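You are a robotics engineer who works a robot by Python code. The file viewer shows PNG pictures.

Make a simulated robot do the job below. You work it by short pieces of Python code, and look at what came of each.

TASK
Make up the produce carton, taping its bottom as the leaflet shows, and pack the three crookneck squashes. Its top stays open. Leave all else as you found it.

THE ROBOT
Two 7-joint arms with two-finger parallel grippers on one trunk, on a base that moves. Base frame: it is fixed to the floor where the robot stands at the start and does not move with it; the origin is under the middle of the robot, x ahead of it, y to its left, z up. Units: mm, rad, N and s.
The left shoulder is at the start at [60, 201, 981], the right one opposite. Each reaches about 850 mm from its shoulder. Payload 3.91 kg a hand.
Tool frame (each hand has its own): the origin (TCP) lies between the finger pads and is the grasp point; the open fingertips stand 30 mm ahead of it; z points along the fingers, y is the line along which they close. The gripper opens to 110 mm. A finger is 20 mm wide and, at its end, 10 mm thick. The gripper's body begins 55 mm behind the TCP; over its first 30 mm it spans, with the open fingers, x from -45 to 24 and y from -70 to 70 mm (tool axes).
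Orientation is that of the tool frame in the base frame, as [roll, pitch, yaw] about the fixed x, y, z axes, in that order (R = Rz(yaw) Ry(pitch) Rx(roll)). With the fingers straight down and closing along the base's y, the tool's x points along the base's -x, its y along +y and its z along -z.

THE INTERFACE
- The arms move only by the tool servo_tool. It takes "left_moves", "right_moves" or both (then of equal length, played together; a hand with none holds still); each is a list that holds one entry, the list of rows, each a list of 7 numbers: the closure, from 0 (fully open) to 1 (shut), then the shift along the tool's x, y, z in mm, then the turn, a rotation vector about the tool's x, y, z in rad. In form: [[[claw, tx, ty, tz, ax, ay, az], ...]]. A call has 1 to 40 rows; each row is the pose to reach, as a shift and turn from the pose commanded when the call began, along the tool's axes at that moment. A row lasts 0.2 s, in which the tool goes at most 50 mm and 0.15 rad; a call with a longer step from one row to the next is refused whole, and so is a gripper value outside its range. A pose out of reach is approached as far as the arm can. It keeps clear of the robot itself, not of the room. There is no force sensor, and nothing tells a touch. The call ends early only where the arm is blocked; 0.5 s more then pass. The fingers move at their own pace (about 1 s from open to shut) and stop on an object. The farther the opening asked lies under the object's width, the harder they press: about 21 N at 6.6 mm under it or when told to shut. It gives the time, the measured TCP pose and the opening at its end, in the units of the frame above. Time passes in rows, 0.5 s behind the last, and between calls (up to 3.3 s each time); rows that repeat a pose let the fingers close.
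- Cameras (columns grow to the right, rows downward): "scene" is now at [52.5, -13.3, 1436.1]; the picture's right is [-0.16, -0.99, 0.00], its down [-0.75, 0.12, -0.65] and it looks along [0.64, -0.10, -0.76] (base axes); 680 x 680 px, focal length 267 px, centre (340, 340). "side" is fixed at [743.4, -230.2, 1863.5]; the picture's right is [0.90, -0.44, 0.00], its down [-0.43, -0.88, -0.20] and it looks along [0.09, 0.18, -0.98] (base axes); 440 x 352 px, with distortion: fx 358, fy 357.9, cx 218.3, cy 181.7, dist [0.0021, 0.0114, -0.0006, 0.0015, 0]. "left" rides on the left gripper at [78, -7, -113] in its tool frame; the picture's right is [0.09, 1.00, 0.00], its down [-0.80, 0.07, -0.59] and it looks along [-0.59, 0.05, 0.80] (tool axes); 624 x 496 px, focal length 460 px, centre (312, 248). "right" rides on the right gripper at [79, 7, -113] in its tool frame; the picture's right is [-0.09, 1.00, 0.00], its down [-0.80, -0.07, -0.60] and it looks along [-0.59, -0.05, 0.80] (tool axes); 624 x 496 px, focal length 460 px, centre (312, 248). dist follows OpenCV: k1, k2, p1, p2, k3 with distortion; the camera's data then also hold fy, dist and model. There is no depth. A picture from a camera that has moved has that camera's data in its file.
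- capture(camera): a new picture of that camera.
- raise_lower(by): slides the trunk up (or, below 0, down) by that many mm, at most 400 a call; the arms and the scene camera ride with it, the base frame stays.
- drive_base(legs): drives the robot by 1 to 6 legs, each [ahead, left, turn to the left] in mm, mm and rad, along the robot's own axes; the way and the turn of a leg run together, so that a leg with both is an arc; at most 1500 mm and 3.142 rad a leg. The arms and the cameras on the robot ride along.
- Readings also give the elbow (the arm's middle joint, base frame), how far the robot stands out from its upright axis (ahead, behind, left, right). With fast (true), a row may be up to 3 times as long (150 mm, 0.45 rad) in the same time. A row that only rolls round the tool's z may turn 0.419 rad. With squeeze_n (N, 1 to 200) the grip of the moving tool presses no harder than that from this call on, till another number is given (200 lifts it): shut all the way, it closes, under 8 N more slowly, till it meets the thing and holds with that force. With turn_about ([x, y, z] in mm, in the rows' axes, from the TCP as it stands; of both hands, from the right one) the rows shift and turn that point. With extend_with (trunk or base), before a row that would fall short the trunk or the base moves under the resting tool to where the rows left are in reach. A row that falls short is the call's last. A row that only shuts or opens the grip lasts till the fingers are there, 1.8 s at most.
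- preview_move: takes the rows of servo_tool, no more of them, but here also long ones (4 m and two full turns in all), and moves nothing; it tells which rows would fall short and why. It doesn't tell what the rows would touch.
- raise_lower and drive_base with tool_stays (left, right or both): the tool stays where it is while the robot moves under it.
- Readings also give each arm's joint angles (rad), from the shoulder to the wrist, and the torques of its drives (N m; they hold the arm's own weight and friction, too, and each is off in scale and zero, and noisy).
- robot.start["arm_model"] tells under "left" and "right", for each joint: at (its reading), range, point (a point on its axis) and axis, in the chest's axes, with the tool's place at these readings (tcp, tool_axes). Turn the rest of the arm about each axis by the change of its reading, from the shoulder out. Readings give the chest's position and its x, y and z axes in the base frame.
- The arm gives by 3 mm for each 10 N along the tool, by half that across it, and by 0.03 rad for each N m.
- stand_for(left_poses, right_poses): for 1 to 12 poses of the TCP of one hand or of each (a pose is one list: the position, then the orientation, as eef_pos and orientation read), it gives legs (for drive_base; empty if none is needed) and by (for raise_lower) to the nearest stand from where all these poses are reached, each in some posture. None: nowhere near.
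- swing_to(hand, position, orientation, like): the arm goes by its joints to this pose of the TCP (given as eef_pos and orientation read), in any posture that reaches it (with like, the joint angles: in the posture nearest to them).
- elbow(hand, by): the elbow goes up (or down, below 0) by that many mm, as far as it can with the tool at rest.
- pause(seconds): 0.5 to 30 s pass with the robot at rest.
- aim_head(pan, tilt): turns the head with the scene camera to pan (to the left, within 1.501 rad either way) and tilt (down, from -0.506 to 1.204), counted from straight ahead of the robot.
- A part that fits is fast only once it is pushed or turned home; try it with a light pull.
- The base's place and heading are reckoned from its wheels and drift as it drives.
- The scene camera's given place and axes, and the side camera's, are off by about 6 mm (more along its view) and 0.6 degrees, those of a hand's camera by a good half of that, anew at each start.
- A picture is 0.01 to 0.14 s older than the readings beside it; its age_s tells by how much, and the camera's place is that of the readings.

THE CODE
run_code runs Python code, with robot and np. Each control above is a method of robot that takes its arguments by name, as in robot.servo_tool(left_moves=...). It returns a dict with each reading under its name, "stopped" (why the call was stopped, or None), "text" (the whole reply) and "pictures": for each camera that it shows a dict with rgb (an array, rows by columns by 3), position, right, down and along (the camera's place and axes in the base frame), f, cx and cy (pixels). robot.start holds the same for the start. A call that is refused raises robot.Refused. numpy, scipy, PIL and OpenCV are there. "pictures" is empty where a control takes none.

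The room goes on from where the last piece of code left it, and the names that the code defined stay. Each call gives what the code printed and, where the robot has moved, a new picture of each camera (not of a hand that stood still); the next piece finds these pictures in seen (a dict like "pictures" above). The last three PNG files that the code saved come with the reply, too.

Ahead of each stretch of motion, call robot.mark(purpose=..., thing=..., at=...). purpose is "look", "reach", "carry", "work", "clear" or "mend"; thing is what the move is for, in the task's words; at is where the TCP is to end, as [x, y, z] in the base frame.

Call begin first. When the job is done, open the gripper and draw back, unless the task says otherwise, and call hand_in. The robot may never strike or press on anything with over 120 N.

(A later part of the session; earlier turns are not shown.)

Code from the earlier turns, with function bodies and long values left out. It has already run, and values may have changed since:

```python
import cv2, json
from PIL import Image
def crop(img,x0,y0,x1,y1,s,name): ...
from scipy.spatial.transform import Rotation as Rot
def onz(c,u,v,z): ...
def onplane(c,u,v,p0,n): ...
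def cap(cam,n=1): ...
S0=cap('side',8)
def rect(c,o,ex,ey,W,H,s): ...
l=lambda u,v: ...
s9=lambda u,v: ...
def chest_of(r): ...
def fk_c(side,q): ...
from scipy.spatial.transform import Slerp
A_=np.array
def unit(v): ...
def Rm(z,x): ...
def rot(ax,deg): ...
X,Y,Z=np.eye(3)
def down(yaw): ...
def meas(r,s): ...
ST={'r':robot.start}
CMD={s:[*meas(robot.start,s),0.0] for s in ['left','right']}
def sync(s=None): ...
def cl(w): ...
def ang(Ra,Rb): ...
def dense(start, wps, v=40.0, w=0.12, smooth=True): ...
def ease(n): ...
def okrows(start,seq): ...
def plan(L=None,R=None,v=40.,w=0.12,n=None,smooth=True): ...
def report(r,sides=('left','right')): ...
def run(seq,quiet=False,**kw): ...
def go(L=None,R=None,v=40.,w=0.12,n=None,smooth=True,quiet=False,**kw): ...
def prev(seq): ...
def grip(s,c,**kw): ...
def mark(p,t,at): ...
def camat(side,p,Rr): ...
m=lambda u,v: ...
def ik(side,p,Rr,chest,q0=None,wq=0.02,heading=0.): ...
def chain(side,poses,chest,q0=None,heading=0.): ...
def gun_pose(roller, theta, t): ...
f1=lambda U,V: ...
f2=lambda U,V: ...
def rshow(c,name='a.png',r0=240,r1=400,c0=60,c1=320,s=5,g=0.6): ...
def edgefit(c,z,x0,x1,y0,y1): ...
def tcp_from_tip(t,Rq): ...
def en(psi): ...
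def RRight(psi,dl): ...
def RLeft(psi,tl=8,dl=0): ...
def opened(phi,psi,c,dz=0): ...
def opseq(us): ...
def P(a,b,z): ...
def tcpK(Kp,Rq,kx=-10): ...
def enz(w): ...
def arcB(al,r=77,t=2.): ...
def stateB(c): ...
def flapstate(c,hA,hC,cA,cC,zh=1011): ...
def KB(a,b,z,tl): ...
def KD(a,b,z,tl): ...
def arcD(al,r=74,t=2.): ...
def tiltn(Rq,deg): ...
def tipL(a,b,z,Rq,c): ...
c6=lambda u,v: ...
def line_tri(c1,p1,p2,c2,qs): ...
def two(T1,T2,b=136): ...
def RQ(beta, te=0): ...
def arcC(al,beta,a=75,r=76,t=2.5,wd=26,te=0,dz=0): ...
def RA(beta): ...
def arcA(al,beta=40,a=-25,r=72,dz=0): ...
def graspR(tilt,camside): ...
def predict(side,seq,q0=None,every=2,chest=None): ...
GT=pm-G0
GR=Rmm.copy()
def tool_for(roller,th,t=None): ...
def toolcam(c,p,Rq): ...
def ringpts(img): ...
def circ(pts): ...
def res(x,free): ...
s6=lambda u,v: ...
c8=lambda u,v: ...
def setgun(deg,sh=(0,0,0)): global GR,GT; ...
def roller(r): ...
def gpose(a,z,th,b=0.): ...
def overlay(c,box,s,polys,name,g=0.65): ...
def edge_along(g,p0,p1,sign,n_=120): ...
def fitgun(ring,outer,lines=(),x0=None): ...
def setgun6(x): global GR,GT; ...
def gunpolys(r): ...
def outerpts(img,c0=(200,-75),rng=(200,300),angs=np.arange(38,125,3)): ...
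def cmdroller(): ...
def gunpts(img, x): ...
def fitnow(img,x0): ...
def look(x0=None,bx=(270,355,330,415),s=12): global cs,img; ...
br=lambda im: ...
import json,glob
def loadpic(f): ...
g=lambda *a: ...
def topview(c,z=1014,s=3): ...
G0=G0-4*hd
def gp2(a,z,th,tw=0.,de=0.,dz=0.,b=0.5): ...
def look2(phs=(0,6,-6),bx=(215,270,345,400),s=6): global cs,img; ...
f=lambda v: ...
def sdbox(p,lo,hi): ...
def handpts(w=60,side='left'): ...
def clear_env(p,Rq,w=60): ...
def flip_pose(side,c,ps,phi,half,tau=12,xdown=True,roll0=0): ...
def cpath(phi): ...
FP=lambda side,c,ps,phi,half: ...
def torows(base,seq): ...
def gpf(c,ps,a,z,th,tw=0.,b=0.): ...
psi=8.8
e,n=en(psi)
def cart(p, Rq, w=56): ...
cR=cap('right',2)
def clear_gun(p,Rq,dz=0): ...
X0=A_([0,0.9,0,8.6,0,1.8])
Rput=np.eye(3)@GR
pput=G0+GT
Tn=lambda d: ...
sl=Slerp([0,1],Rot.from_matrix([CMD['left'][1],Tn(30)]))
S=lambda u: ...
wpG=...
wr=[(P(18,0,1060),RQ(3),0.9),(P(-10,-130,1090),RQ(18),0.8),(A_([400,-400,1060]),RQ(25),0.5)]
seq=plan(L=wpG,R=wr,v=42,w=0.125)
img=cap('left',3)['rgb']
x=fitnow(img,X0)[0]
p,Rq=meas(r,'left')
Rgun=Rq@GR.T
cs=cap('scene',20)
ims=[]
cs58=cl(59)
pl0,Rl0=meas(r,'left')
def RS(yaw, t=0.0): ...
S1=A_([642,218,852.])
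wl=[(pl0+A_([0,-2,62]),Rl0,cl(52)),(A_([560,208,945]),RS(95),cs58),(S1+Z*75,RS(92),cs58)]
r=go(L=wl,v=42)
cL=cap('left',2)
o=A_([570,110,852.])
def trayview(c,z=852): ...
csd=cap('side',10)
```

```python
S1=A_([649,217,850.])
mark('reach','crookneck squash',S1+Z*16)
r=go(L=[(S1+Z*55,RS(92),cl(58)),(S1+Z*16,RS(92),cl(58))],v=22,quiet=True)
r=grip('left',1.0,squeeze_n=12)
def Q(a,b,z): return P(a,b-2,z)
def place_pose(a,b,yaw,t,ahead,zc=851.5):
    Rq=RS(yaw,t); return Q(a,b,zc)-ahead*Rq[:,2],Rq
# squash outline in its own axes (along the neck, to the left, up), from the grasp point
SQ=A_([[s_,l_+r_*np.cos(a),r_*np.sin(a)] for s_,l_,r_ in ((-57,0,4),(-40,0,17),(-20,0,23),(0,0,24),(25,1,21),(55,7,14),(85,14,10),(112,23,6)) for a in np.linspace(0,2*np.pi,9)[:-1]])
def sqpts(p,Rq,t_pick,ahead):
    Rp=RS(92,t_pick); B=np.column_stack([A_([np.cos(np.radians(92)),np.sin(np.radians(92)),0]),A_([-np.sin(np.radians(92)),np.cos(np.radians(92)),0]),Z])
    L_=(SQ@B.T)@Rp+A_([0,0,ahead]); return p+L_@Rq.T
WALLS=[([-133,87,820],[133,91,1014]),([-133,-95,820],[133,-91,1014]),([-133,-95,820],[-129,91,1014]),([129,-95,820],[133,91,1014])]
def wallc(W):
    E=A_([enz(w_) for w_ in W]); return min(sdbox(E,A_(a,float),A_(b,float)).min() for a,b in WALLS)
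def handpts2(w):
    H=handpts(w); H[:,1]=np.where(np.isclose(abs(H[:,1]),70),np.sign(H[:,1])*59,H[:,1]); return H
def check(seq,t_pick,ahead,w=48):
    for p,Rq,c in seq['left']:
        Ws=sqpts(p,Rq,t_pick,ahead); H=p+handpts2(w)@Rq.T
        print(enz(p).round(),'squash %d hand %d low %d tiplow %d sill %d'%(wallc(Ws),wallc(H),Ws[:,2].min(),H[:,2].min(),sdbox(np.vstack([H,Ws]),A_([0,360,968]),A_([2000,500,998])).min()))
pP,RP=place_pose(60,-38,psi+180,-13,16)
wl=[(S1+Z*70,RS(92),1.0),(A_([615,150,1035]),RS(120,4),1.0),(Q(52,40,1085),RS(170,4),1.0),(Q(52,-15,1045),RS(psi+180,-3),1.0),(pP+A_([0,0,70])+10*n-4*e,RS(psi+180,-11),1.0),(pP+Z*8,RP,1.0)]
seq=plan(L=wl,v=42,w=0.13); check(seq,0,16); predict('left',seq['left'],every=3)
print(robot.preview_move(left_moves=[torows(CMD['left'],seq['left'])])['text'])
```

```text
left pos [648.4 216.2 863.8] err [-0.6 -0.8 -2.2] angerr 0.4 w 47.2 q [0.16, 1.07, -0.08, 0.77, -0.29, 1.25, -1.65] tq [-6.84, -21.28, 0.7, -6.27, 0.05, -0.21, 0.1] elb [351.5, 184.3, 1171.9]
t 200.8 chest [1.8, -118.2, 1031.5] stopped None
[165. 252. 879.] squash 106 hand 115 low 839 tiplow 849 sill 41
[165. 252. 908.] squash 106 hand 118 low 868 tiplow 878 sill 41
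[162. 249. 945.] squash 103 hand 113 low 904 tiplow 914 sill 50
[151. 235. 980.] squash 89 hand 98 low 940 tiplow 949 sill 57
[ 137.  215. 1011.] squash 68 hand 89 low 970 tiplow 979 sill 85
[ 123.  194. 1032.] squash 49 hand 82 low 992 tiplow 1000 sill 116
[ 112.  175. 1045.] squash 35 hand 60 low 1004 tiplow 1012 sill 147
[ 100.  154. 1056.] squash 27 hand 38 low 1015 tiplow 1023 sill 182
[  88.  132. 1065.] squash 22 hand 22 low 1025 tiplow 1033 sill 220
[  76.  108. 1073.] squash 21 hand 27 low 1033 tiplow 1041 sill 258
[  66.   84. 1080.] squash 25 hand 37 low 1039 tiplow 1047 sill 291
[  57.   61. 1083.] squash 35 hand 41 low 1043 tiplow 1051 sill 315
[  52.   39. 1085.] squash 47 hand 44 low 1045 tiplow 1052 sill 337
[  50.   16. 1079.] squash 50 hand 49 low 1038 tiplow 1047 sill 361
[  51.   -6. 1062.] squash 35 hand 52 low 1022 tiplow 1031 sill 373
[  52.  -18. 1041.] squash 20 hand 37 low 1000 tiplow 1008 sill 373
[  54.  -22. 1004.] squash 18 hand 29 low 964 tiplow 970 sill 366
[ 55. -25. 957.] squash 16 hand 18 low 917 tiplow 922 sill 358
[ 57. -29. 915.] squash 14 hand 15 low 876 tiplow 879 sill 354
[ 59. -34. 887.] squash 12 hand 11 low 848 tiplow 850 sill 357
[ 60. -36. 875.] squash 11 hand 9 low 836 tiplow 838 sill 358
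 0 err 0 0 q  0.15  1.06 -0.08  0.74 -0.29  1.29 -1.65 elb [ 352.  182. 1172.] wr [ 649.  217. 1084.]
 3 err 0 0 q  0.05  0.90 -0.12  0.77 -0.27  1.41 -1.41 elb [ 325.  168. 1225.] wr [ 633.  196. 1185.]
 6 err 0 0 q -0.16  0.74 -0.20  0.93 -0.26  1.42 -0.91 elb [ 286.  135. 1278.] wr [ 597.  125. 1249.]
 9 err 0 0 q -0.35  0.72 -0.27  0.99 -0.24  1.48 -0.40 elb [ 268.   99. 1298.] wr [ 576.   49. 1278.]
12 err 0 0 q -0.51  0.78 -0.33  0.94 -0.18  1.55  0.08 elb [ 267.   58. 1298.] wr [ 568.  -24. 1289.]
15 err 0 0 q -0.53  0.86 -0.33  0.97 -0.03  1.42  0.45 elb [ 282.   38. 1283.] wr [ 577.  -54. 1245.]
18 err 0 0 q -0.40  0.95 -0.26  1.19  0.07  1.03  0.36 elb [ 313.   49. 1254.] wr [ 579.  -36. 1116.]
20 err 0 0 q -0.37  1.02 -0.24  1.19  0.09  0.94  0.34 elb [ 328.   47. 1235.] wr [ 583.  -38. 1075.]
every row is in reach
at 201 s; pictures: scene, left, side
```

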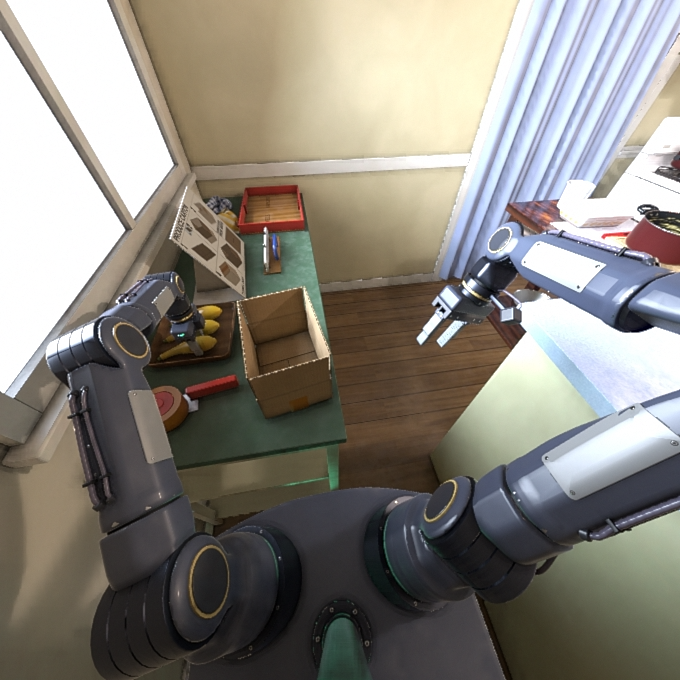

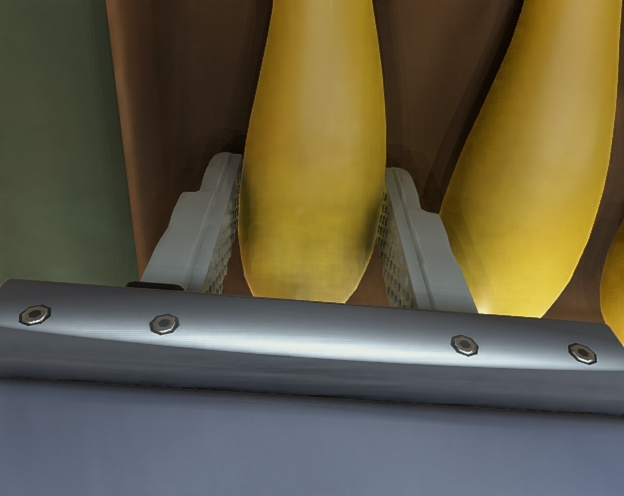

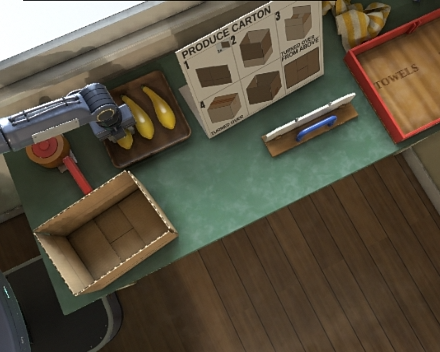

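```python
print([enz(onz(cR,u,v,827)).round(1) for u,v in ((220,192),(427,168))],cR['position'])
fs=sorted(glob.glob('pics/*_right.png'),key=lambda f:int(f.split('/')[1].split('_')[0]))
for f in fs[-6:]:
    c=loadpic(f); print(f,enz(c['position']).round())
    if abs(c['position'][2]-1068)<6: cR2=c
print([enz(onz(cR2,u,v,827)).round(1) for u,v in ((196,272),(461,243))],[enz(onz(cR2,u,v,827)).round(1) for u,v in ((159,153),(466,117))])
c=cap('right',2); print([enz(onz(c,u,v,822)).round(1) for u,v in ((428,75),)],[enz(onplane(c,u,v,P(0,-94,0),n)).round(1) for u,v in ((428,75),(513,103),(622,152))])
```

```text
[array([132.1, -89.6, 827. ]), array([124.2,  87.7, 827. ])] [ 465.9  -58.4 1176.4]
pics/1199_right.png [-58.   7. 967.]
pics/1201_right.png [-58.   7. 967.]
pics/1204_right.png [ -59.    6. 1068.]
pics/1249_right.png [-255. -362. 1167.]
pics/1264_right.png [-255. -362. 1167.]
pics/1268_right.png [-255. -362. 1167.]
[array([131.5, -89.7, 827. ]), array([122.3,  86.6, 827. ])] [array([ 44.3, -90.1, 827. ]), array([ 38. ,  80.6, 827. ])]
[array([-126. ,  -97.3,  822. ])] [array([-124.4,  -94. ,  817.7]), array([-126.8,  -94. ,  920.2]), array([-121.3,  -94. , 1008.8])]
at 201 s; pictures: none, as the robot has not moved
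```

```python
pP,RP=place_pose(60,-38,psi+180,-13,14,zc=851.5)
wl=[(S1+Z*70,RS(92),1.0),(A_([615,150,1040]),RS(120,4),1.0),(Q(50,40,1088),RS(170,4),1.0),(Q(50,-15,1045),RS(psi+180,-3),1.0),(pP+A_([0,0,70])+10*n-4*e,RS(psi+180,-11),1.0),(pP+Z*8,RP,1.0)]
seq=plan(L=wl,v=42,w=0.13); seq['left']+=[(pP+Z*3,RP,1.0),(pP+Z*0.5,RP,1.0)]
mark('carry','crookneck squash',pP)
r=run(seq); print([l for l in r['text'].split('\n') if 'reach' in l])
```

```text
left pos [591.  -84.7 866.3] err [ 1.31 -0.52  0.66] angerr 0.4 w 47.2 q [-0.37, 1.02, -0.25, 1.2, 0.1, 0.92, 0.33] tq [-5.14, -16.41, 0.04, -4.69, 0.1, -0.06, 0.06] elb [328.3, 45.3, 1231.9]
t 205.8 chest [2.2, -119.0, 1031.9] stopped None
[]
at 206 s; pictures: scene, left, side
```

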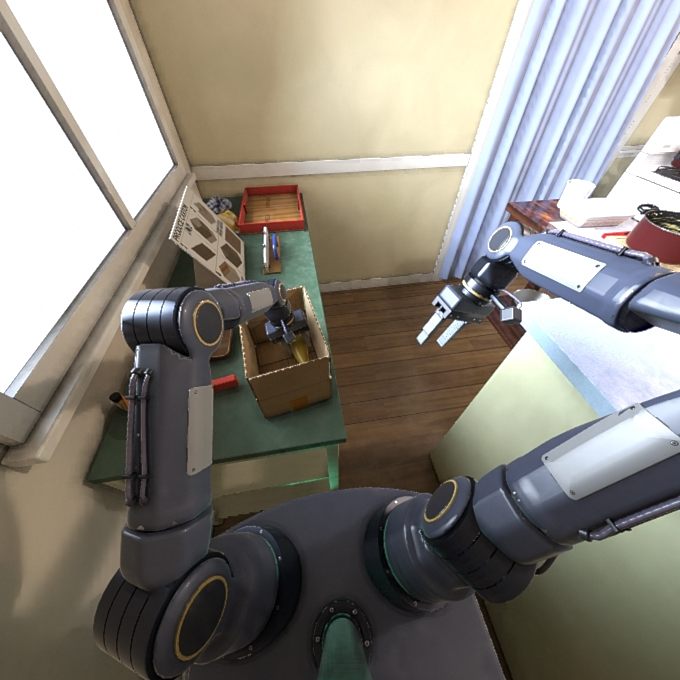

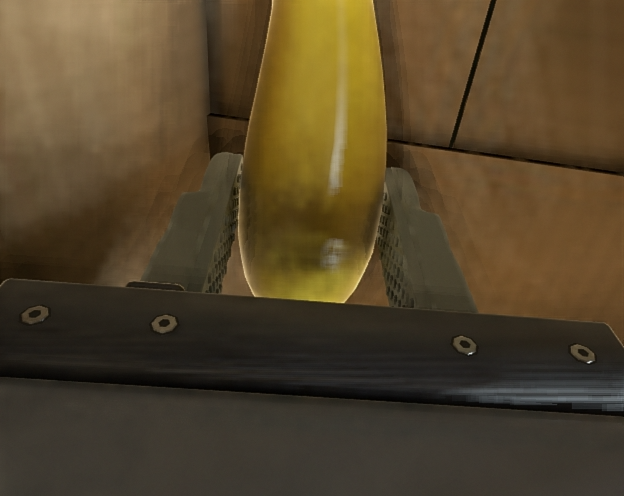

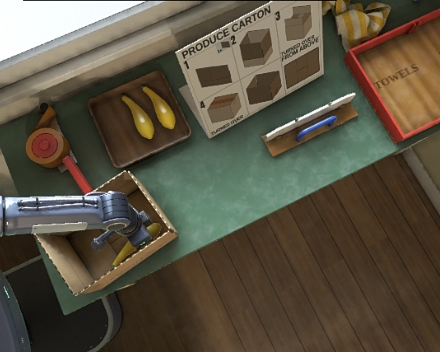

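```python
mark('clear','crookneck squash',Q(50,-10,1050))
r=grip('left',cl(57),quiet=True)
S2=A_([719,217,850.5]); R2_=RS(92,14); z2=R2_[:,2]
wl=[(pP-55*RP[:,2],RP,cl(57)),(Q(50,-12,1040),RS(psi+180,-3),cl(57)),(Q(62,50,1082),RS(165,6),cl(58)),(A_([650,165,1030]),RS(112,14),cl(58)),(S2-80*z2,R2_,cl(58))]
seq=plan(L=wl,v=45,w=0.135)
print([int(wallc(p+handpts2(57)@Rq.T)) for p,Rq,c in seq['left']])
tx=robot.preview_move(left_moves=[torows(CMD['left'],seq['left'])])['text']; print(tx)
if tx.startswith('every'):
    mark('reach','crookneck squash',S2-20*z2)
    r=run(seq)
    cL=cap('left',2); csd=cap('side',10)
    im=trayview(cL,849)
    for xx in (719,789): cv2.line(im,(int((xx-570)*3),300),(int((xx-570)*3),700),(0,0,255),1)
    Image.fromarray(np.hstack([im,cv2.resize(topview(csd,850),(1148,810))])).save('a.png'); print(cL['position'])
```

```text
[12, 19, 21, 28, 35, 46, 43, 40, 41, 40, 28, 20, 24, 46, 67, 84, 86, 96, 110, 117]
every row is in reach
left pos [697.9 216.1 926.7] err [-1.76 -0.22 -1.42] angerr 0.2 w 57.3 q [0.14, 1.0, -0.03, 0.71, -0.31, 1.13, -1.64] tq [-7.32, -21.38, 0.56, -6.41, 0.01, -0.62, 0.14] elb [344.6, 184.6, 1185.9]
t 211.4 chest [0.2, -117.3, 1029.8] stopped None
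[ 661.7  292.8 1036.2]
at 211 s; pictures: scene, left, side, a.png
```

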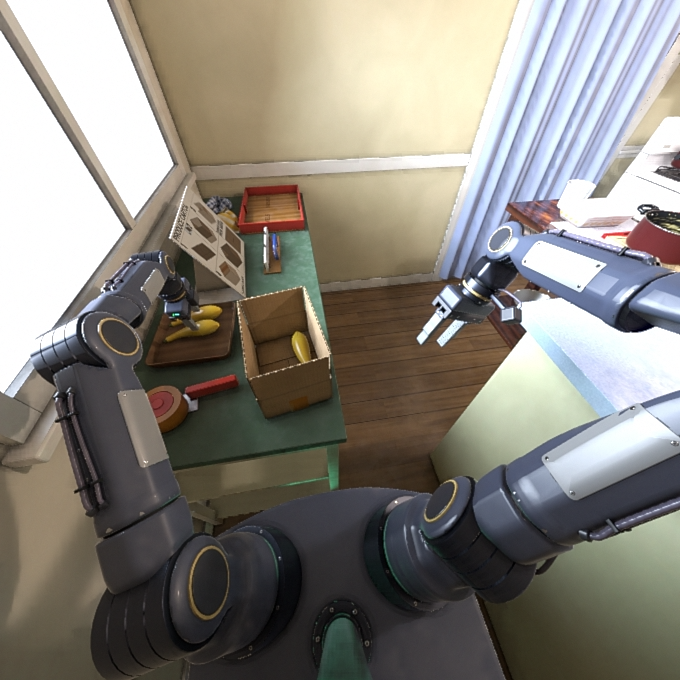

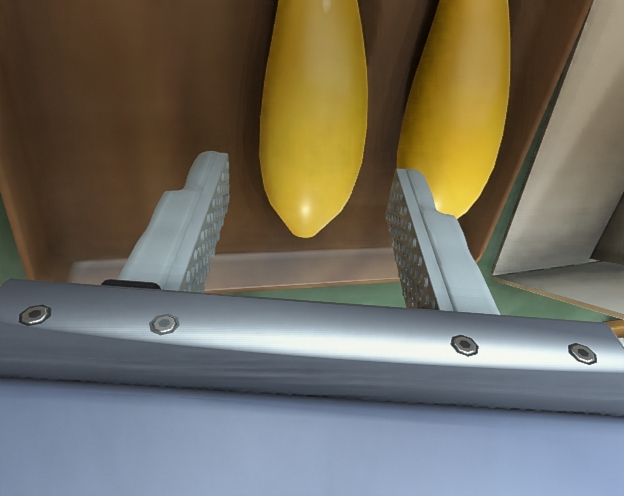

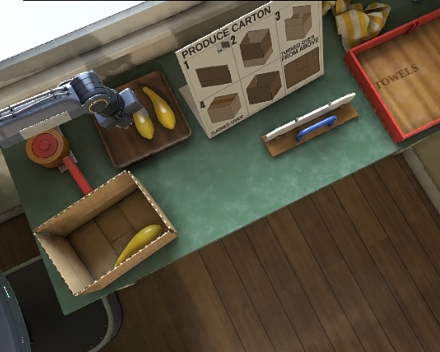

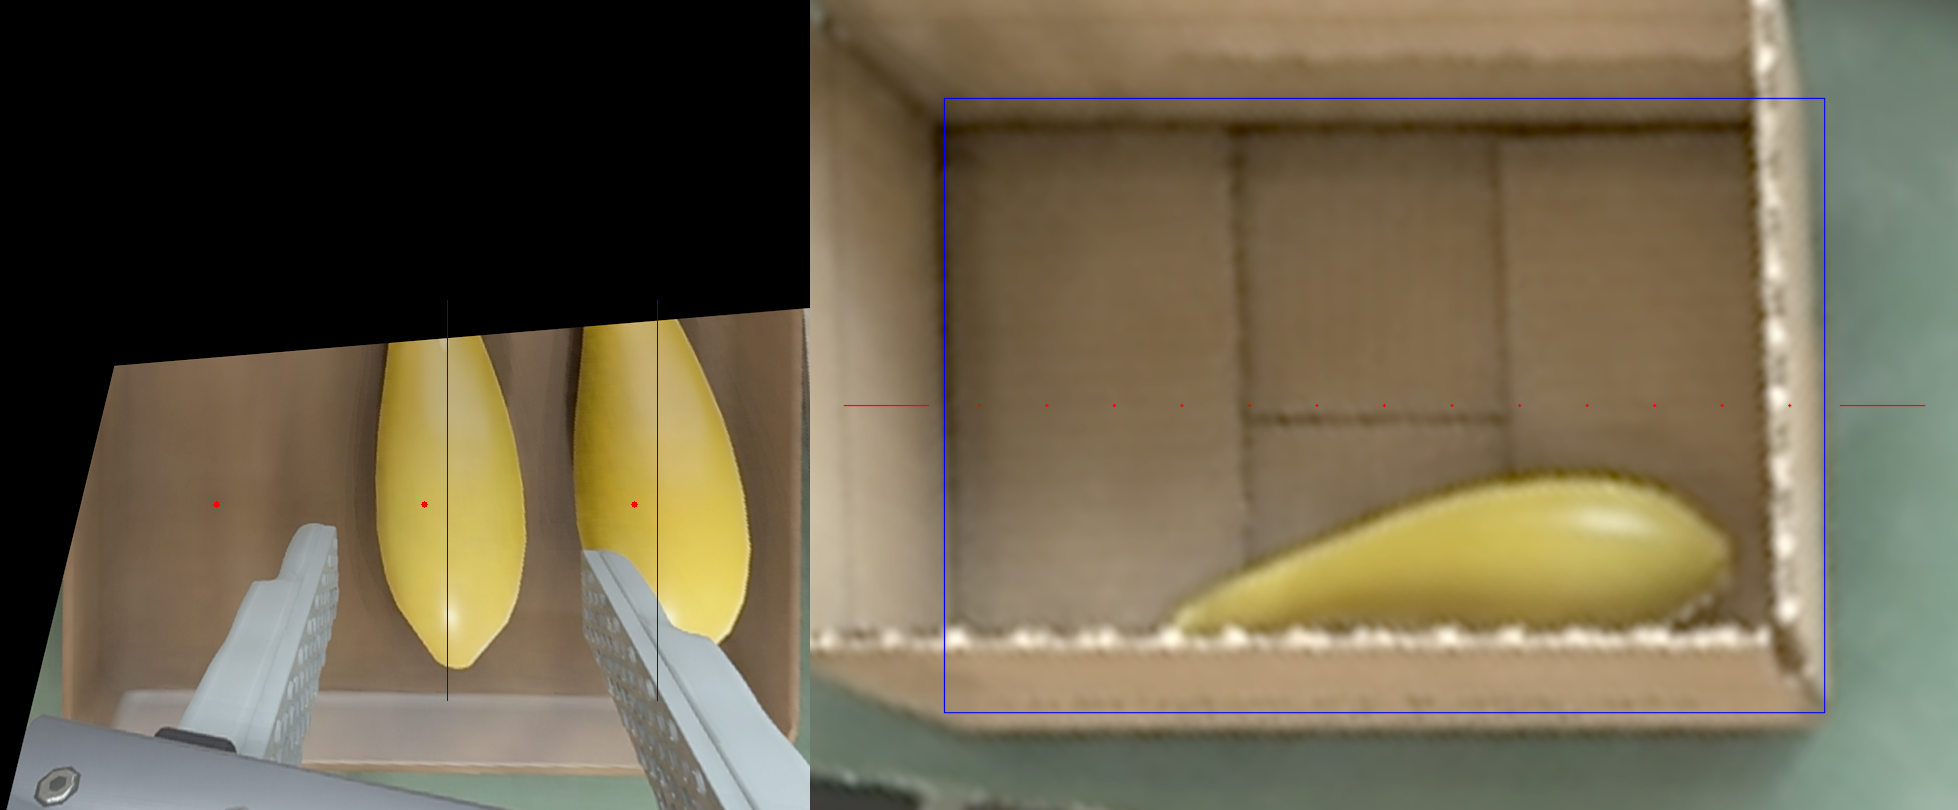

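```python
S2=A_([721,216,850.5])
r=go(L=[(S2-19*z2,R2_,cl(58))],v=22,quiet=True)
r=grip('left',1.0,squeeze_n=12)
p,Rq=meas(r,'left'); ah2=(p[2]-848.7)/(-Rq[2,2]); print('ahead',ah2)
pP,RP=place_pose(55,40,psi+180,14,ah2,zc=851.3)
wl=[(S2-70*z2,R2_,1.0),(A_([655,165,1040]),RS(120,12),1.0),(Q(54,70,1092),RS(168,10),1.0),(Q(46,22,1048),RS(psi+180,6),1.0),(pP+A_([0,0,70])-10*n-4*e,RS(psi+180,12),1.0),(pP+Z*8,RP,1.0)]
seq=plan(L=wl,v=42,w=0.13); seq['left']+=[(pP+Z*3,RP,1.0),(pP+Z*0.5,RP,1.0)]
WALLS=[([-133,87,820],[133,91,1014]),([-133,-95,820],[133,-91,1014]),([-133,-95,820],[-129,91,1014]),([125,-95,820],[129,91,1014])]
check(seq,14,ah2)
print(robot.preview_move(left_moves=[torows(CMD['left'],seq['left'])])['text'])
```

```text
left pos [716.3 216.1 867.6] err [-0.11  0.26 -1.34] angerr 0.2 w 45.8 q [0.17, 1.15, -0.03, 0.61, -0.31, 1.09, -1.65] tq [-6.75, -22.26, 0.83, -6.99, 0.12, -0.56, 0.03] elb [367.3, 178.8, 1143.1]
t 214.1 chest [0.3, -117.2, 1029.7] stopped None
ahead 19.470154484077096
[228. 241. 881.] squash 128 hand 117 low 838 tiplow 843 sill 43
[222. 241. 909.] squash 124 hand 116 low 866 tiplow 871 sill 44
[210. 240. 946.] squash 119 hand 110 low 902 tiplow 908 sill 52
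[196. 230. 983.] squash 107 hand 97 low 939 tiplow 945 sill 54
[ 181.  217. 1015.] squash 92 hand 91 low 972 tiplow 978 sill 75
[ 165.  202. 1038.] squash 76 hand 89 low 994 tiplow 1001 sill 102
[ 149.  187. 1051.] squash 61 hand 74 low 1007 tiplow 1014 sill 131
[ 129.  168. 1062.] squash 44 hand 54 low 1019 tiplow 1026 sill 164
[ 109.  148. 1073.] squash 35 hand 38 low 1029 tiplow 1036 sill 200
[  89.  127. 1081.] squash 32 hand 32 low 1037 tiplow 1045 sill 238
[  72.  105. 1087.] squash 31 hand 37 low 1044 tiplow 1051 sill 270
[  59.   84. 1091.] squash 33 hand 45 low 1047 tiplow 1055 sill 293
[  53.   65. 1092.] squash 39 hand 52 low 1048 tiplow 1056 sill 312
[  50.   44. 1083.] squash 40 hand 44 low 1039 tiplow 1048 sill 332
[  47.   26. 1065.] squash 34 hand 34 low 1021 tiplow 1031 sill 348
[  46.   20. 1043.] squash 22 hand 29 low 999 tiplow 1009 sill 351
[  48.   21. 1005.] squash 20 hand 26 low 962 tiplow 970 sill 343
[ 50.  22. 959.] squash 17 hand 20 low 916 tiplow 923 sill 337
[ 52.  26. 918.] squash 15 hand 15 low 875 tiplow 881 sill 334
[ 54.  31. 890.] squash 13 hand 11 low 847 tiplow 852 sill 330
[ 55.  33. 878.] squash 12 hand 9 low 835 tiplow 840 sill 329
[ 55.  33. 873.] squash 12 hand 9 low 830 tiplow 835 sill 329
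[ 55.  33. 871.] squash 12 hand 9 low 827 tiplow 833 sill 329
every row is in reach
at 214 s; pictures: scene, left, side
```

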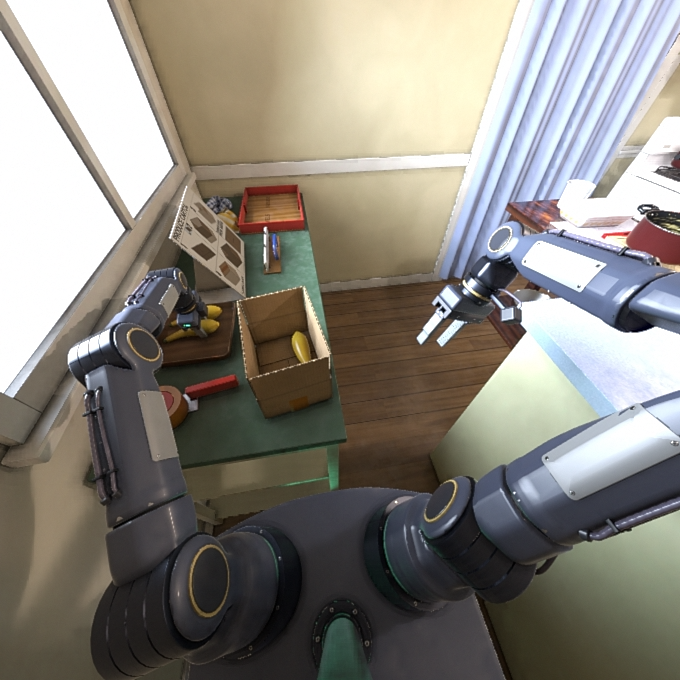

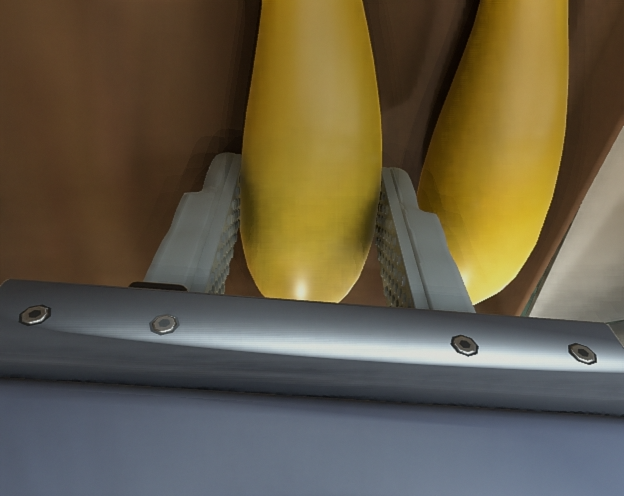

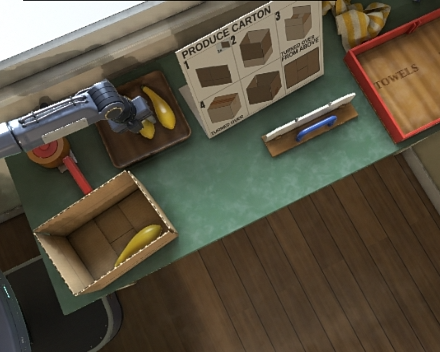

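```python
YW=psi+180-7
pP,RP=place_pose(55,39,YW,14,ah2,zc=851.3)
wl=[(S2-70*z2,R2_,1.0),(A_([655,165,1040]),RS(120,12),1.0),(Q(54,70,1092),RS(165,10),1.0),(Q(46,20,1048),RS(YW,6),1.0),(pP+A_([0,0,70])-10*n-4*e,RS(YW,12),1.0),(pP+Z*8,RP,1.0)]
seq=plan(L=wl,v=42,w=0.13); seq['left']+=[(pP+Z*3,RP,1.0),(pP+Z*0.5,RP,1.0)]
cc_=[(int(wallc(sqpts(p,Rq,14,ah2))),int(wallc(p+handpts2(48)@Rq.T))) for p,Rq,c in seq['left']]; print(cc_[-9:])
if min(min(c) for c in cc_)>=7:
    mark('carry','crookneck squash',pP)
    r=run(seq); print([l for l in r['text'].split('\n') if 'reach' in l])
```

```text
[(37, 35), (22, 30), (20, 27), (18, 19), (15, 14), (13, 10), (12, 8), (12, 8), (12, 8)]
left pos [572.2 -17.8 870.1] err [-1.4  -1.13 -0.59] angerr 0.1 w 45.5 q [-0.51, 1.06, -0.41, 1.2, -0.24, 1.1, 0.43] tq [-5.88, -17.87, -0.85, -5.64, -0.09, 0.05, 0.07] elb [316.9, 6.6, 1237.3]
t 218.9 chest [1.5, -118.0, 1030.6] stopped None
[]
at 219 s; pictures: scene, left, side
```

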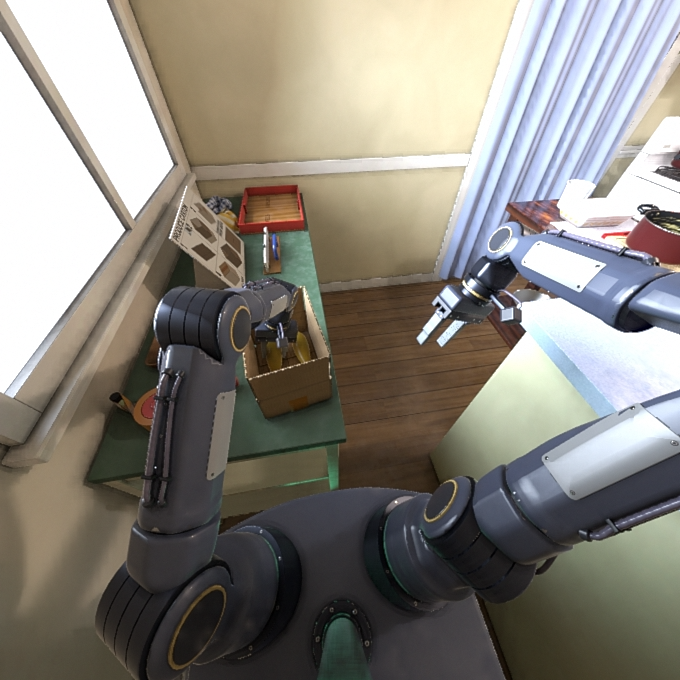

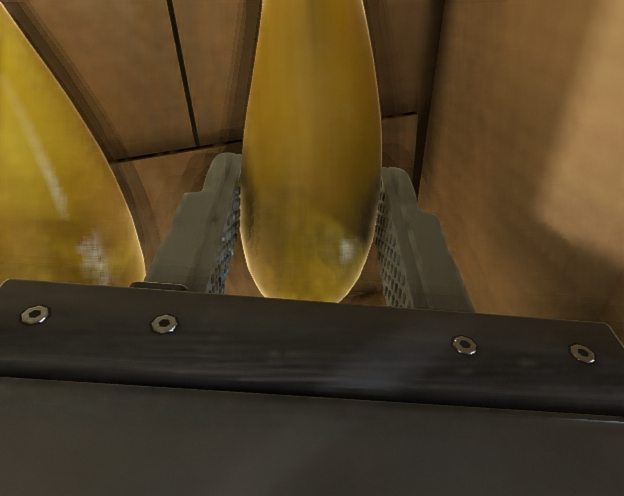

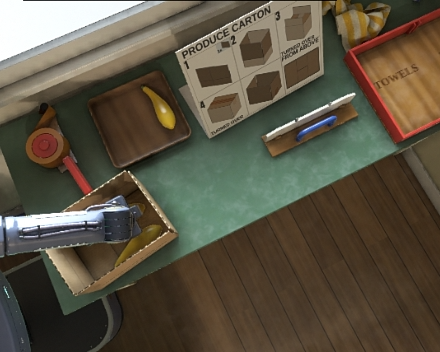

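```python
mark('clear','crookneck squash',Q(46,15,1050))
r=grip('left',cl(55),quiet=True)
T3=27; R3_=RS(96,T3); z3=R3_[:,2]; far=np.cross(R3_[:,0],z3); far=far*np.sign(far[0])
S3=A_([791,216,850.2]); g3=S3-23*z3+2*far
wl=[(pP-55*RP[:,2],RP,cl(55)),(Q(46,18,1040),RS(YW,5),cl(55)),(Q(66,72,1082),RS(160,12),cl(57)),(A_([685,172,1025]),RS(112,25),cl(57)),(g3-55*z3,R3_,cl(57))]
seq=plan(L=wl,v=45,w=0.135)
print([int(wallc(p+handpts2(55)@Rq.T)) for p,Rq,c in seq['left']])
full=seq['left']+[(g3-d*z3,R3_,cl(57)) for d in (30,10,0)]
predict('left',full,every=6)
tx=robot.preview_move(left_moves=[torows(CMD['left'],full)])['text']; print(tx)
if tx.startswith('every'):
    mark('reach','crookneck squash',g3)
    r=run(seq)
    cL=cap('left',2); csd=cap('side',10)
    im=trayview(cL,849)
    for xx in (790.5,): cv2.line(im,(int((xx-570)*3),300),(int((xx-570)*3),700),(0,0,255),1)
    Image.fromarray(np.hstack([im,cv2.resize(topview(csd,850),(1148,810))])).save('a.png'); print(cL['position'])
```

```text
[12, 19, 22, 26, 30, 28, 36, 44, 32, 23, 21, 37, 56, 71, 79, 89, 101, 110, 117]
 0 err 0 0 q -0.52  1.05 -0.40  1.18 -0.24  1.14  0.43 elb [ 316.    5. 1238.] wr [ 575.  -70. 1082.]
 6 err 0 0 q -0.53  0.79 -0.34  0.97 -0.26  1.52  0.08 elb [ 266.   51. 1297.] wr [ 565.  -36. 1277.]
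12 err 0 0 q -0.24  0.72 -0.25  1.03 -0.44  1.13 -0.80 elb [ 277.  120. 1287.] wr [ 585.   95. 1241.]
18 err 0 0 q  0.14  1.11 -0.00  0.60 -0.36  0.92 -1.55 elb [ 359.  176. 1159.] wr [ 665.  203. 1103.]
21 err 0 0 q  0.17  1.32  0.01  0.32 -0.34  0.98 -1.60 elb [ 383.  164. 1091.] wr [ 690.  205. 1054.]
every row is in reach
left pos [757.  211.  919.6] err [-0.55 -1.48 -1.01] angerr 0.1 w 56.6 q [0.14, 1.09, 0.01, 0.63, -0.37, 0.91, -1.54] tq [-6.95, -21.38, 0.4, -6.87, -0.02, -0.7, 0.12] elb [358.7, 178.1, 1162.7]
t 224.1 chest [2.1, -117.8, 1030.8] stopped None
[ 691.4  283.7 1018.7]
at 224 s; pictures: scene, left, side, a.png
```

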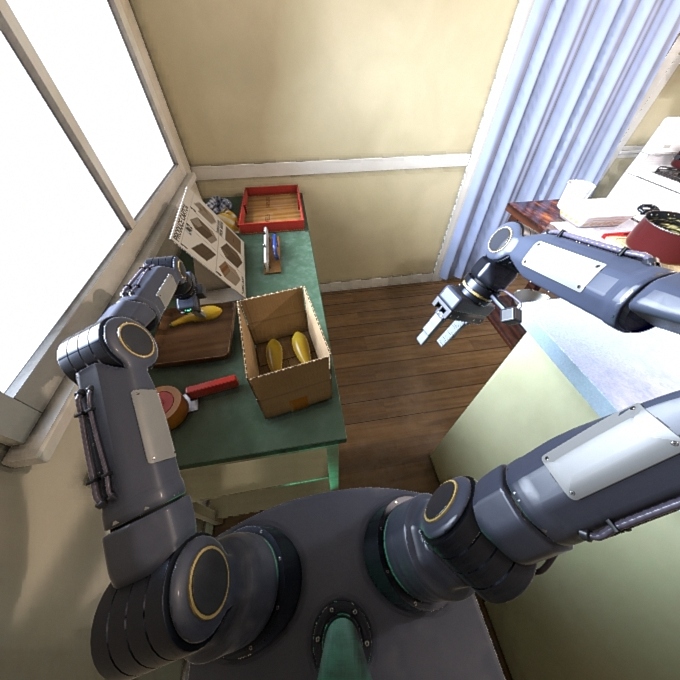

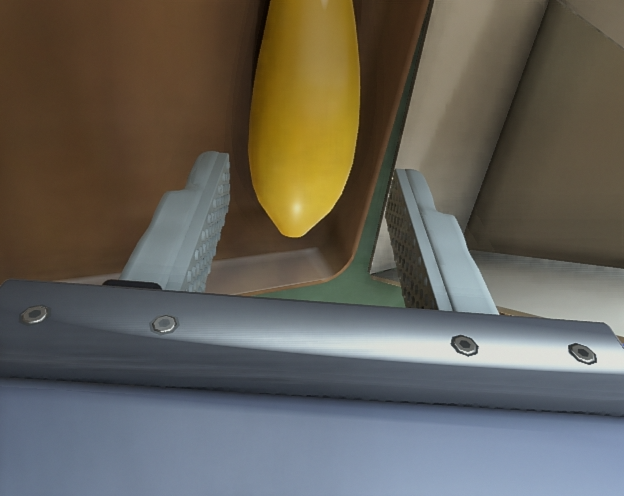

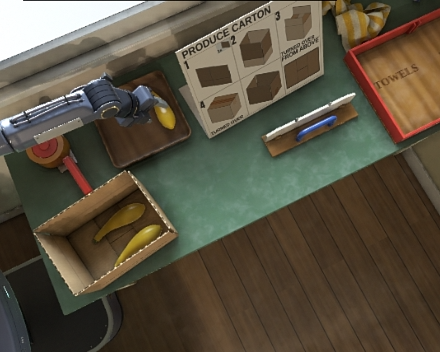

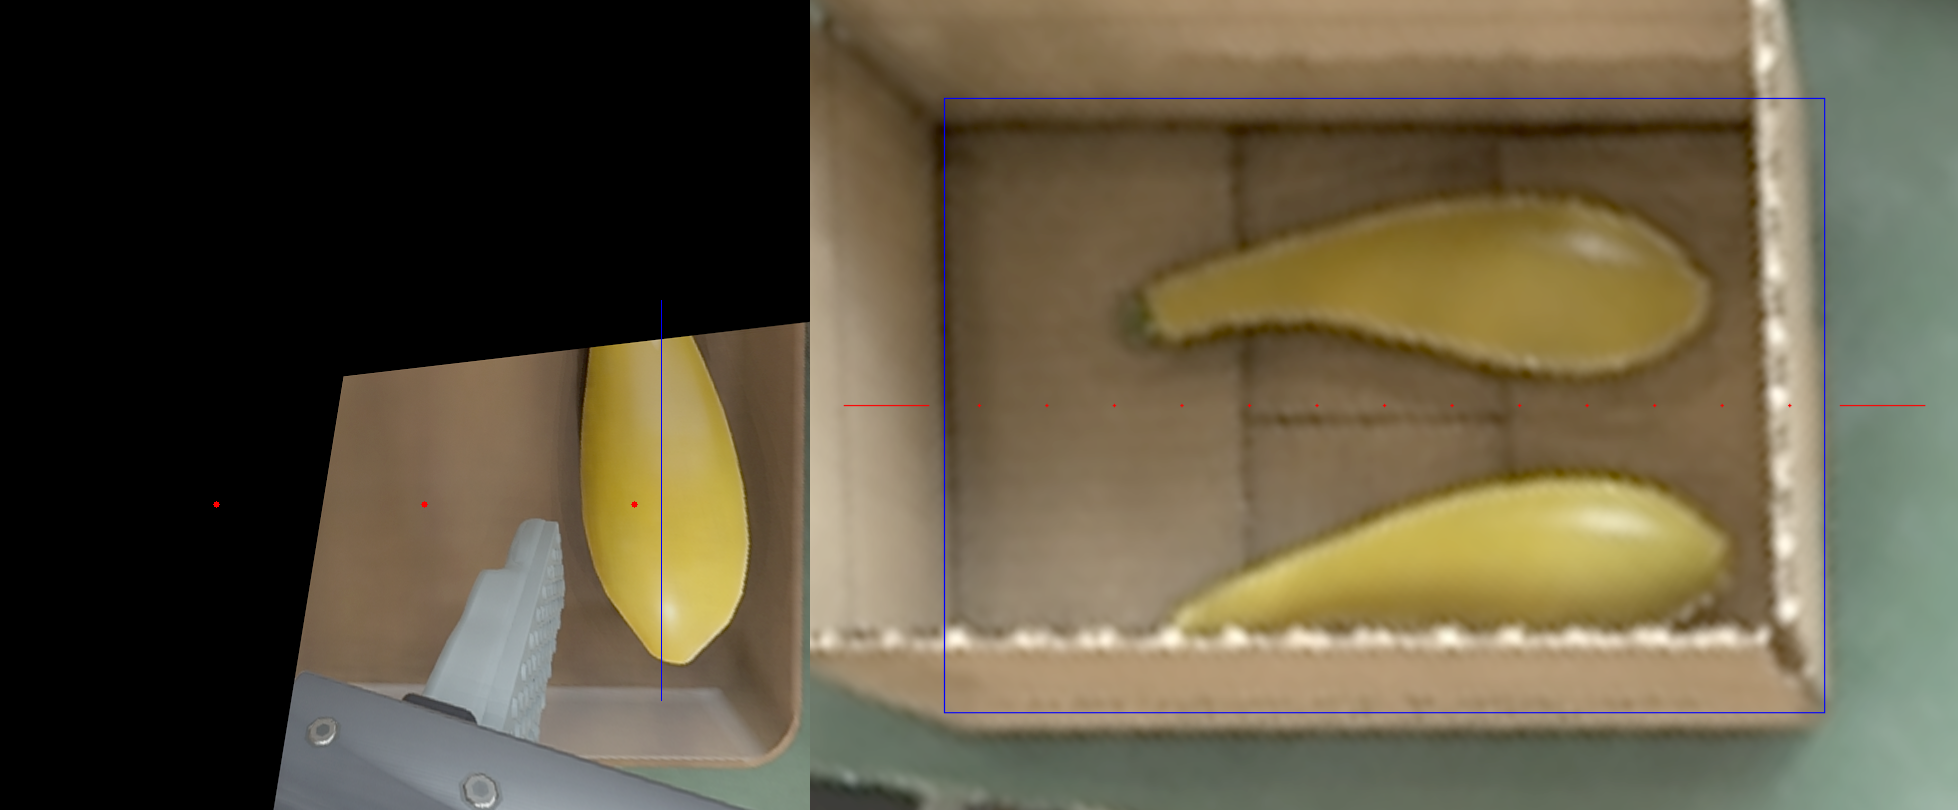

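```python
g3=g3+A_([0.8,1.3,0])
r=go(L=[(g3,R3_,cl(57))],v=20,quiet=True); print([l for l in r['text'].split('\n') if 'reach' in l])
r=grip('left',1.0,squeeze_n=14)
p,Rq=meas(r,'left'); ah3=(A_([791.5,216,848.7])-p)@Rq[:,2]; print('ahead',ah3)
Y3=psi+4
pP,RP=place_pose(-68,-22,Y3,9,ah3,zc=851.3)
wl=[(g3-55*z3+Z*12,R3_,1.0),(A_([675,160,1035]),RS(80,20),1.0),(Q(10,65,1092),RS(42,12),1.0),(Q(-56,-5,1052),RS(Y3,6),1.0),(pP+A_([0,0,70])+3*e,RS(Y3,9),1.0),(pP+Z*8,RP,1.0)]
seq=plan(L=wl,v=42,w=0.13); seq['left']+=[(pP+Z*3,RP,1.0),(pP+Z*0.5,RP,1.0)]
WALLS=[([-133,87,820],[133,91,1014]),([-133,-95,820],[133,-91,1014]),([-133,-95,820],[-128,91,1014]),([125,-95,820],[129,91,1014])]
check(seq,T3,ah3); predict('left',seq['left'],every=4)
print(robot.preview_move(left_moves=[torows(CMD['left'],seq['left'])])['text'])
```

```text
[]
left pos [782.4 216.  871.4] err [-0.79 -0.39 -0.2 ] angerr 0.2 w 46.9 q [0.17, 1.31, 0.02, 0.33, -0.36, 0.98, -1.6] tq [-7.15, -23.28, 0.0, -7.01, -0.03, -0.65, 0.08] elb [382.4, 166.6, 1090.9]
t 227.1 chest [2.3, -117.9, 1030.7] stopped None
ahead 24.336233962168464
[293. 231. 884.] squash 182 hand 122 low 837 tiplow 841 sill 45
[283. 232. 910.] squash 174 hand 123 low 864 tiplow 868 sill 47
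[265. 231. 945.] squash 157 hand 117 low 899 tiplow 903 sill 53
[242. 223. 979.] squash 129 hand 110 low 932 tiplow 937 sill 47
[ 214.  210. 1009.] squash 95 hand 96 low 962 tiplow 968 sill 63
[ 186.  194. 1032.] squash 61 hand 95 low 985 tiplow 992 sill 83
[ 156.  176. 1048.] squash 31 hand 80 low 1001 tiplow 1008 sill 109
[ 122.  153. 1063.] squash 22 hand 47 low 1015 tiplow 1024 sill 142
[  87.  127. 1076.] squash 20 hand 40 low 1028 tiplow 1037 sill 178
[  54.  101. 1085.] squash 24 hand 38 low 1038 tiplow 1047 sill 216
[  25.   77. 1091.] squash 31 hand 40 low 1043 tiplow 1054 sill 251
[   3.   56. 1092.] squash 37 hand 41 low 1044 tiplow 1055 sill 282
[ -18.   36. 1087.] squash 44 hand 43 low 1039 tiplow 1051 sill 312
[ -36.   17. 1077.] squash 45 hand 48 low 1030 tiplow 1042 sill 341
[ -49.    1. 1064.] squash 31 hand 56 low 1017 tiplow 1030 sill 368
[ -57.   -8. 1048.] squash 15 hand 45 low 1001 tiplow 1014 sill 378
[ -61.  -15. 1013.] squash 9 hand 35 low 965 tiplow 978 sill 377
[-64. -20. 966.] squash 6 hand 16 low 918 tiplow 930 sill 374
[-66. -20. 924.] squash 4 hand 14 low 876 tiplow 888 sill 369
[-68. -20. 895.] squash 3 hand 12 low 848 tiplow 860 sill 368
[-68. -20. 883.] squash 2 hand 10 low 836 tiplow 848 sill 368
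[-68. -20. 878.] squash 2 hand 10 low 831 tiplow 843 sill 368
[-68. -20. 876.] squash 2 hand 10 low 828 tiplow 840 sill 368
 0 err 0 0 q  0.17  1.27  0.02  0.37 -0.36  0.97 -1.59 elb [ 380.  168. 1106.] wr [ 687.  207. 1066.]
 4 err 0 0 q  0.10  0.86  0.07  0.79 -0.36  1.09 -1.69 elb [ 317.  183. 1229.] wr [ 627.  189. 1199.]
 8 err 0 0 q -0.01  0.56  0.18  1.19 -0.37  1.21 -1.87 elb [ 240.  180. 1301.] wr [ 542.  108. 1273.]
12 err 0 0 q -0.15  0.48  0.32  1.39 -0.39  1.31 -2.05 elb [ 215.  164. 1321.] wr [ 482.    5. 1289.]
16 err 0 0 q -0.19  0.58  0.37  1.56 -0.45  1.16 -2.20 elb [ 243.  147. 1309.] wr [ 461.  -56. 1216.]
20 err 0 0 q -0.16  0.76  0.28  1.74 -0.57  0.79 -2.12 elb [ 291.  133. 1274.] wr [ 453.  -56. 1086.]
22 err 0 0 q -0.16  0.78  0.28  1.74 -0.58  0.77 -2.12 elb [ 295.  132. 1271.] wr [ 453.  -56. 1078.]
every row is in reach
at 227 s; pictures: scene, left, side
```

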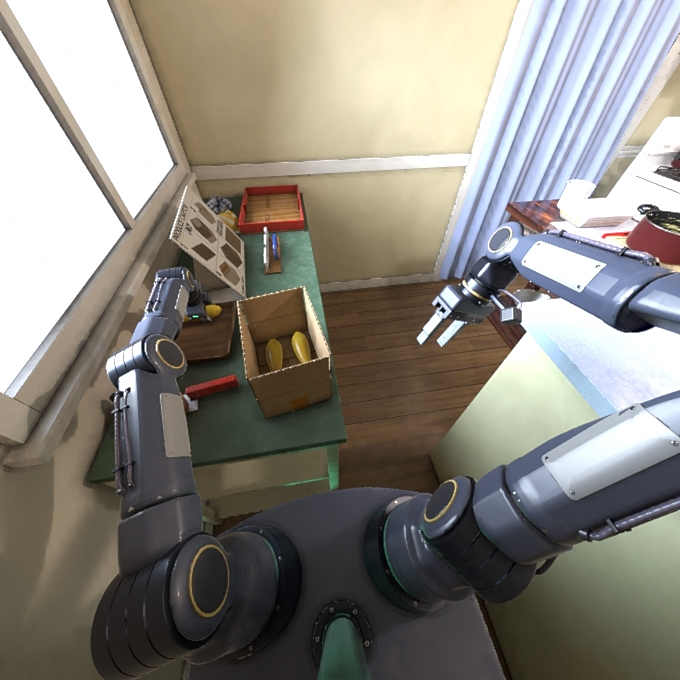

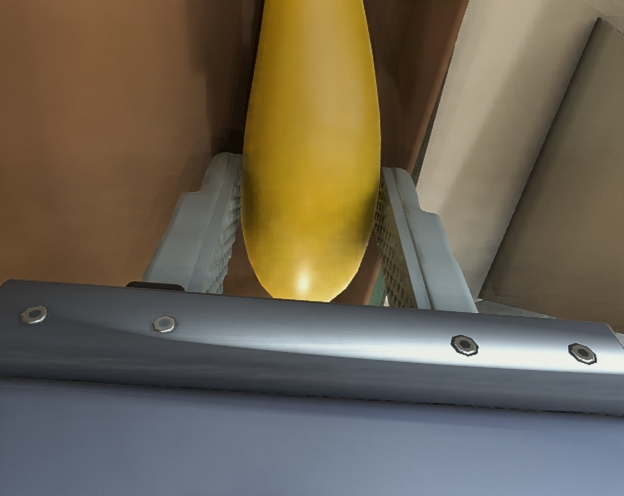

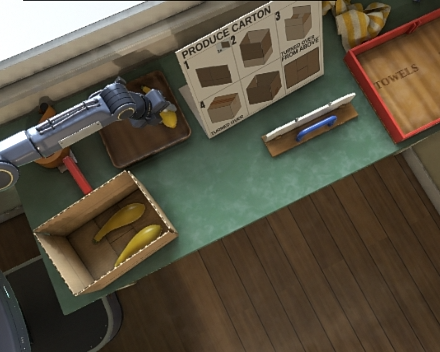

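```python
pP,RP=place_pose(-63,-23,Y3,9,ah3,zc=851.3)
mark('carry','crookneck squash',pP)
r=go(L=[(g3-40*z3+Z*10,R3_,1.0)],v=25)
if abs(r['left_gripper_width']-46.9)<1.0:
    wl=[(A_([680,165,1035]),RS(80,20),1.0),(Q(14,65,1094),RS(42,12),1.0),(Q(-46,-5,1054),RS(Y3,6),1.0),(pP+A_([0,0,70])+5*e,RS(Y3,9),1.0),(pP+Z*8,RP,1.0)]
    seq=plan(L=wl,v=40,w=0.12); seq['left']+=[(pP+Z*3,RP,1.0),(pP+Z*0.5,RP,1.0)]
    cc_=[(int(wallc(sqpts(p,Rq,T3,ah3))),int(wallc(p+handpts2(48)@Rq.T))) for p,Rq,c in seq['left']]; print(cc_)
    if min(min(c) for c in cc_)>=6:
        r=run(seq); print([l for l in r['text'].split('\n') if 'reach' in l])
```

```text
left pos [764.7 213.8 915.4] err [-0.43 -0.7  -1.84] angerr 0.2 w 46.9 q [0.15, 1.14, 0.01, 0.54, -0.37, 0.95, -1.56] tq [-7.39, -23.08, 0.8, -7.78, 0.06, -0.86, 0.02] elb [361.2, 173.9, 1146.9]
t 228.2 chest [2.4, -117.8, 1030.7] stopped None
[(164, 118), (147, 114), (120, 105), (92, 97), (64, 99), (36, 85), (26, 53), (23, 42), (25, 41), (31, 41), (37, 43), (44, 43), (46, 47), (49, 53), (34, 54), (22, 42), (17, 33), (14, 20), (10, 18), (8, 17), (7, 15), (7, 15), (7, 15)]
left pos [464.2 -88.  876.1] err [-1.28 -0.43  0.26] angerr 0.2 w 46.9 q [-0.17, 0.78, 0.26, 1.73, -0.56, 0.78, -2.13] tq [-5.36, -13.54, 2.36, -3.98, 0.04, -0.69, 0.08] elb [291.8, 129.4, 1271.3]
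t 232.9 chest [1.6, -118.3, 1030.4] stopped None
[]
at 233 s; pictures: scene, left, side
```

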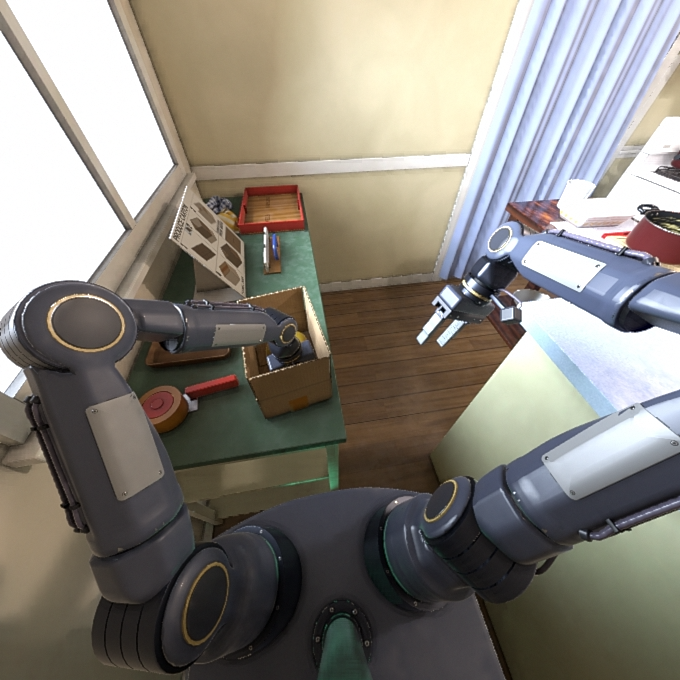

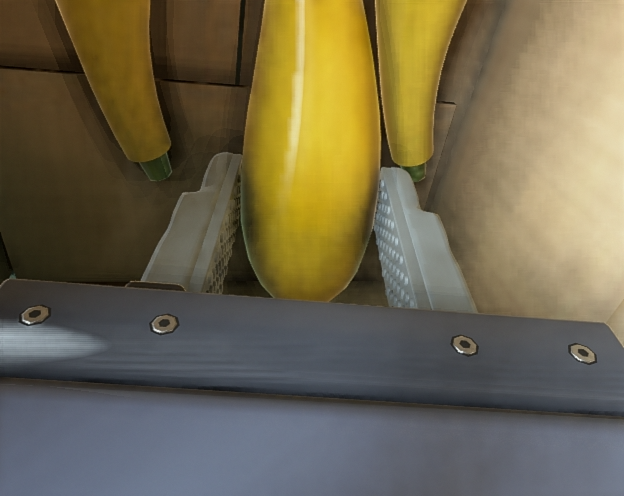

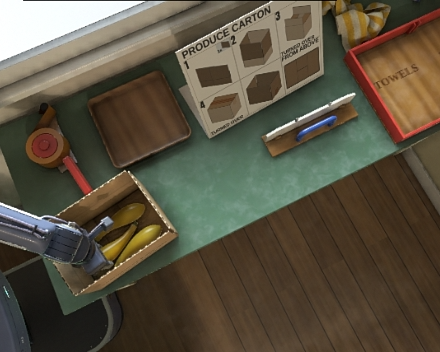

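```python
pF=A_([370,150,1130.])
mark('clear','carton',pF)
r=grip('left',cl(56),quiet=True)
wl=[(pP-55*RP[:,2]+3*e,RP,cl(56)),(Q(-52,-5,1050),RS(Y3,6),cl(56)),(Q(-75,60,1105),RS(Y3+12,6),0.3),(pF,RS(45,6),0.0)]
seq=plan(L=wl,v=45,w=0.135)
print([int(wallc(p+handpts2(110*(1-c))@Rq.T)) for p,Rq,c in seq['left']])
r=run(seq); print([l for l in r['text'].split('\n') if 'reach' in l])
csd=cap('side',16); cs=cap('scene',16)
Image.fromarray(np.hstack([br(cv2.resize(csd['rgb'],(1100,880),interpolation=cv2.INTER_CUBIC)),br(cv2.resize(S0['rgb'],(1100,880),interpolation=cv2.INTER_CUBIC))[:,:]])).save('a.png')
crop(br(cs['rgb']),215,270,355,440,6,'b.png')
```

```text
[16, 19, 22, 37, 43, 44, 57, 77, 84, 95, 111, 120]
left pos [ 368.6  149.6 1129.1] err [-1.4 -0.4 -0.9] angerr 0.3 w 107.8 q [0.09, -0.05, 0.17, 1.7, -0.27, 1.44, -2.27] tq [-2.51, -6.49, 1.68, -6.79, 0.04, -0.22, 0.11] elb [42.7, 198.5, 1347.9]
t 237.3 chest [-0.4, -118.1, 1030.7] stopped None
[]
at 237 s; pictures: scene, left, side, b.png
```

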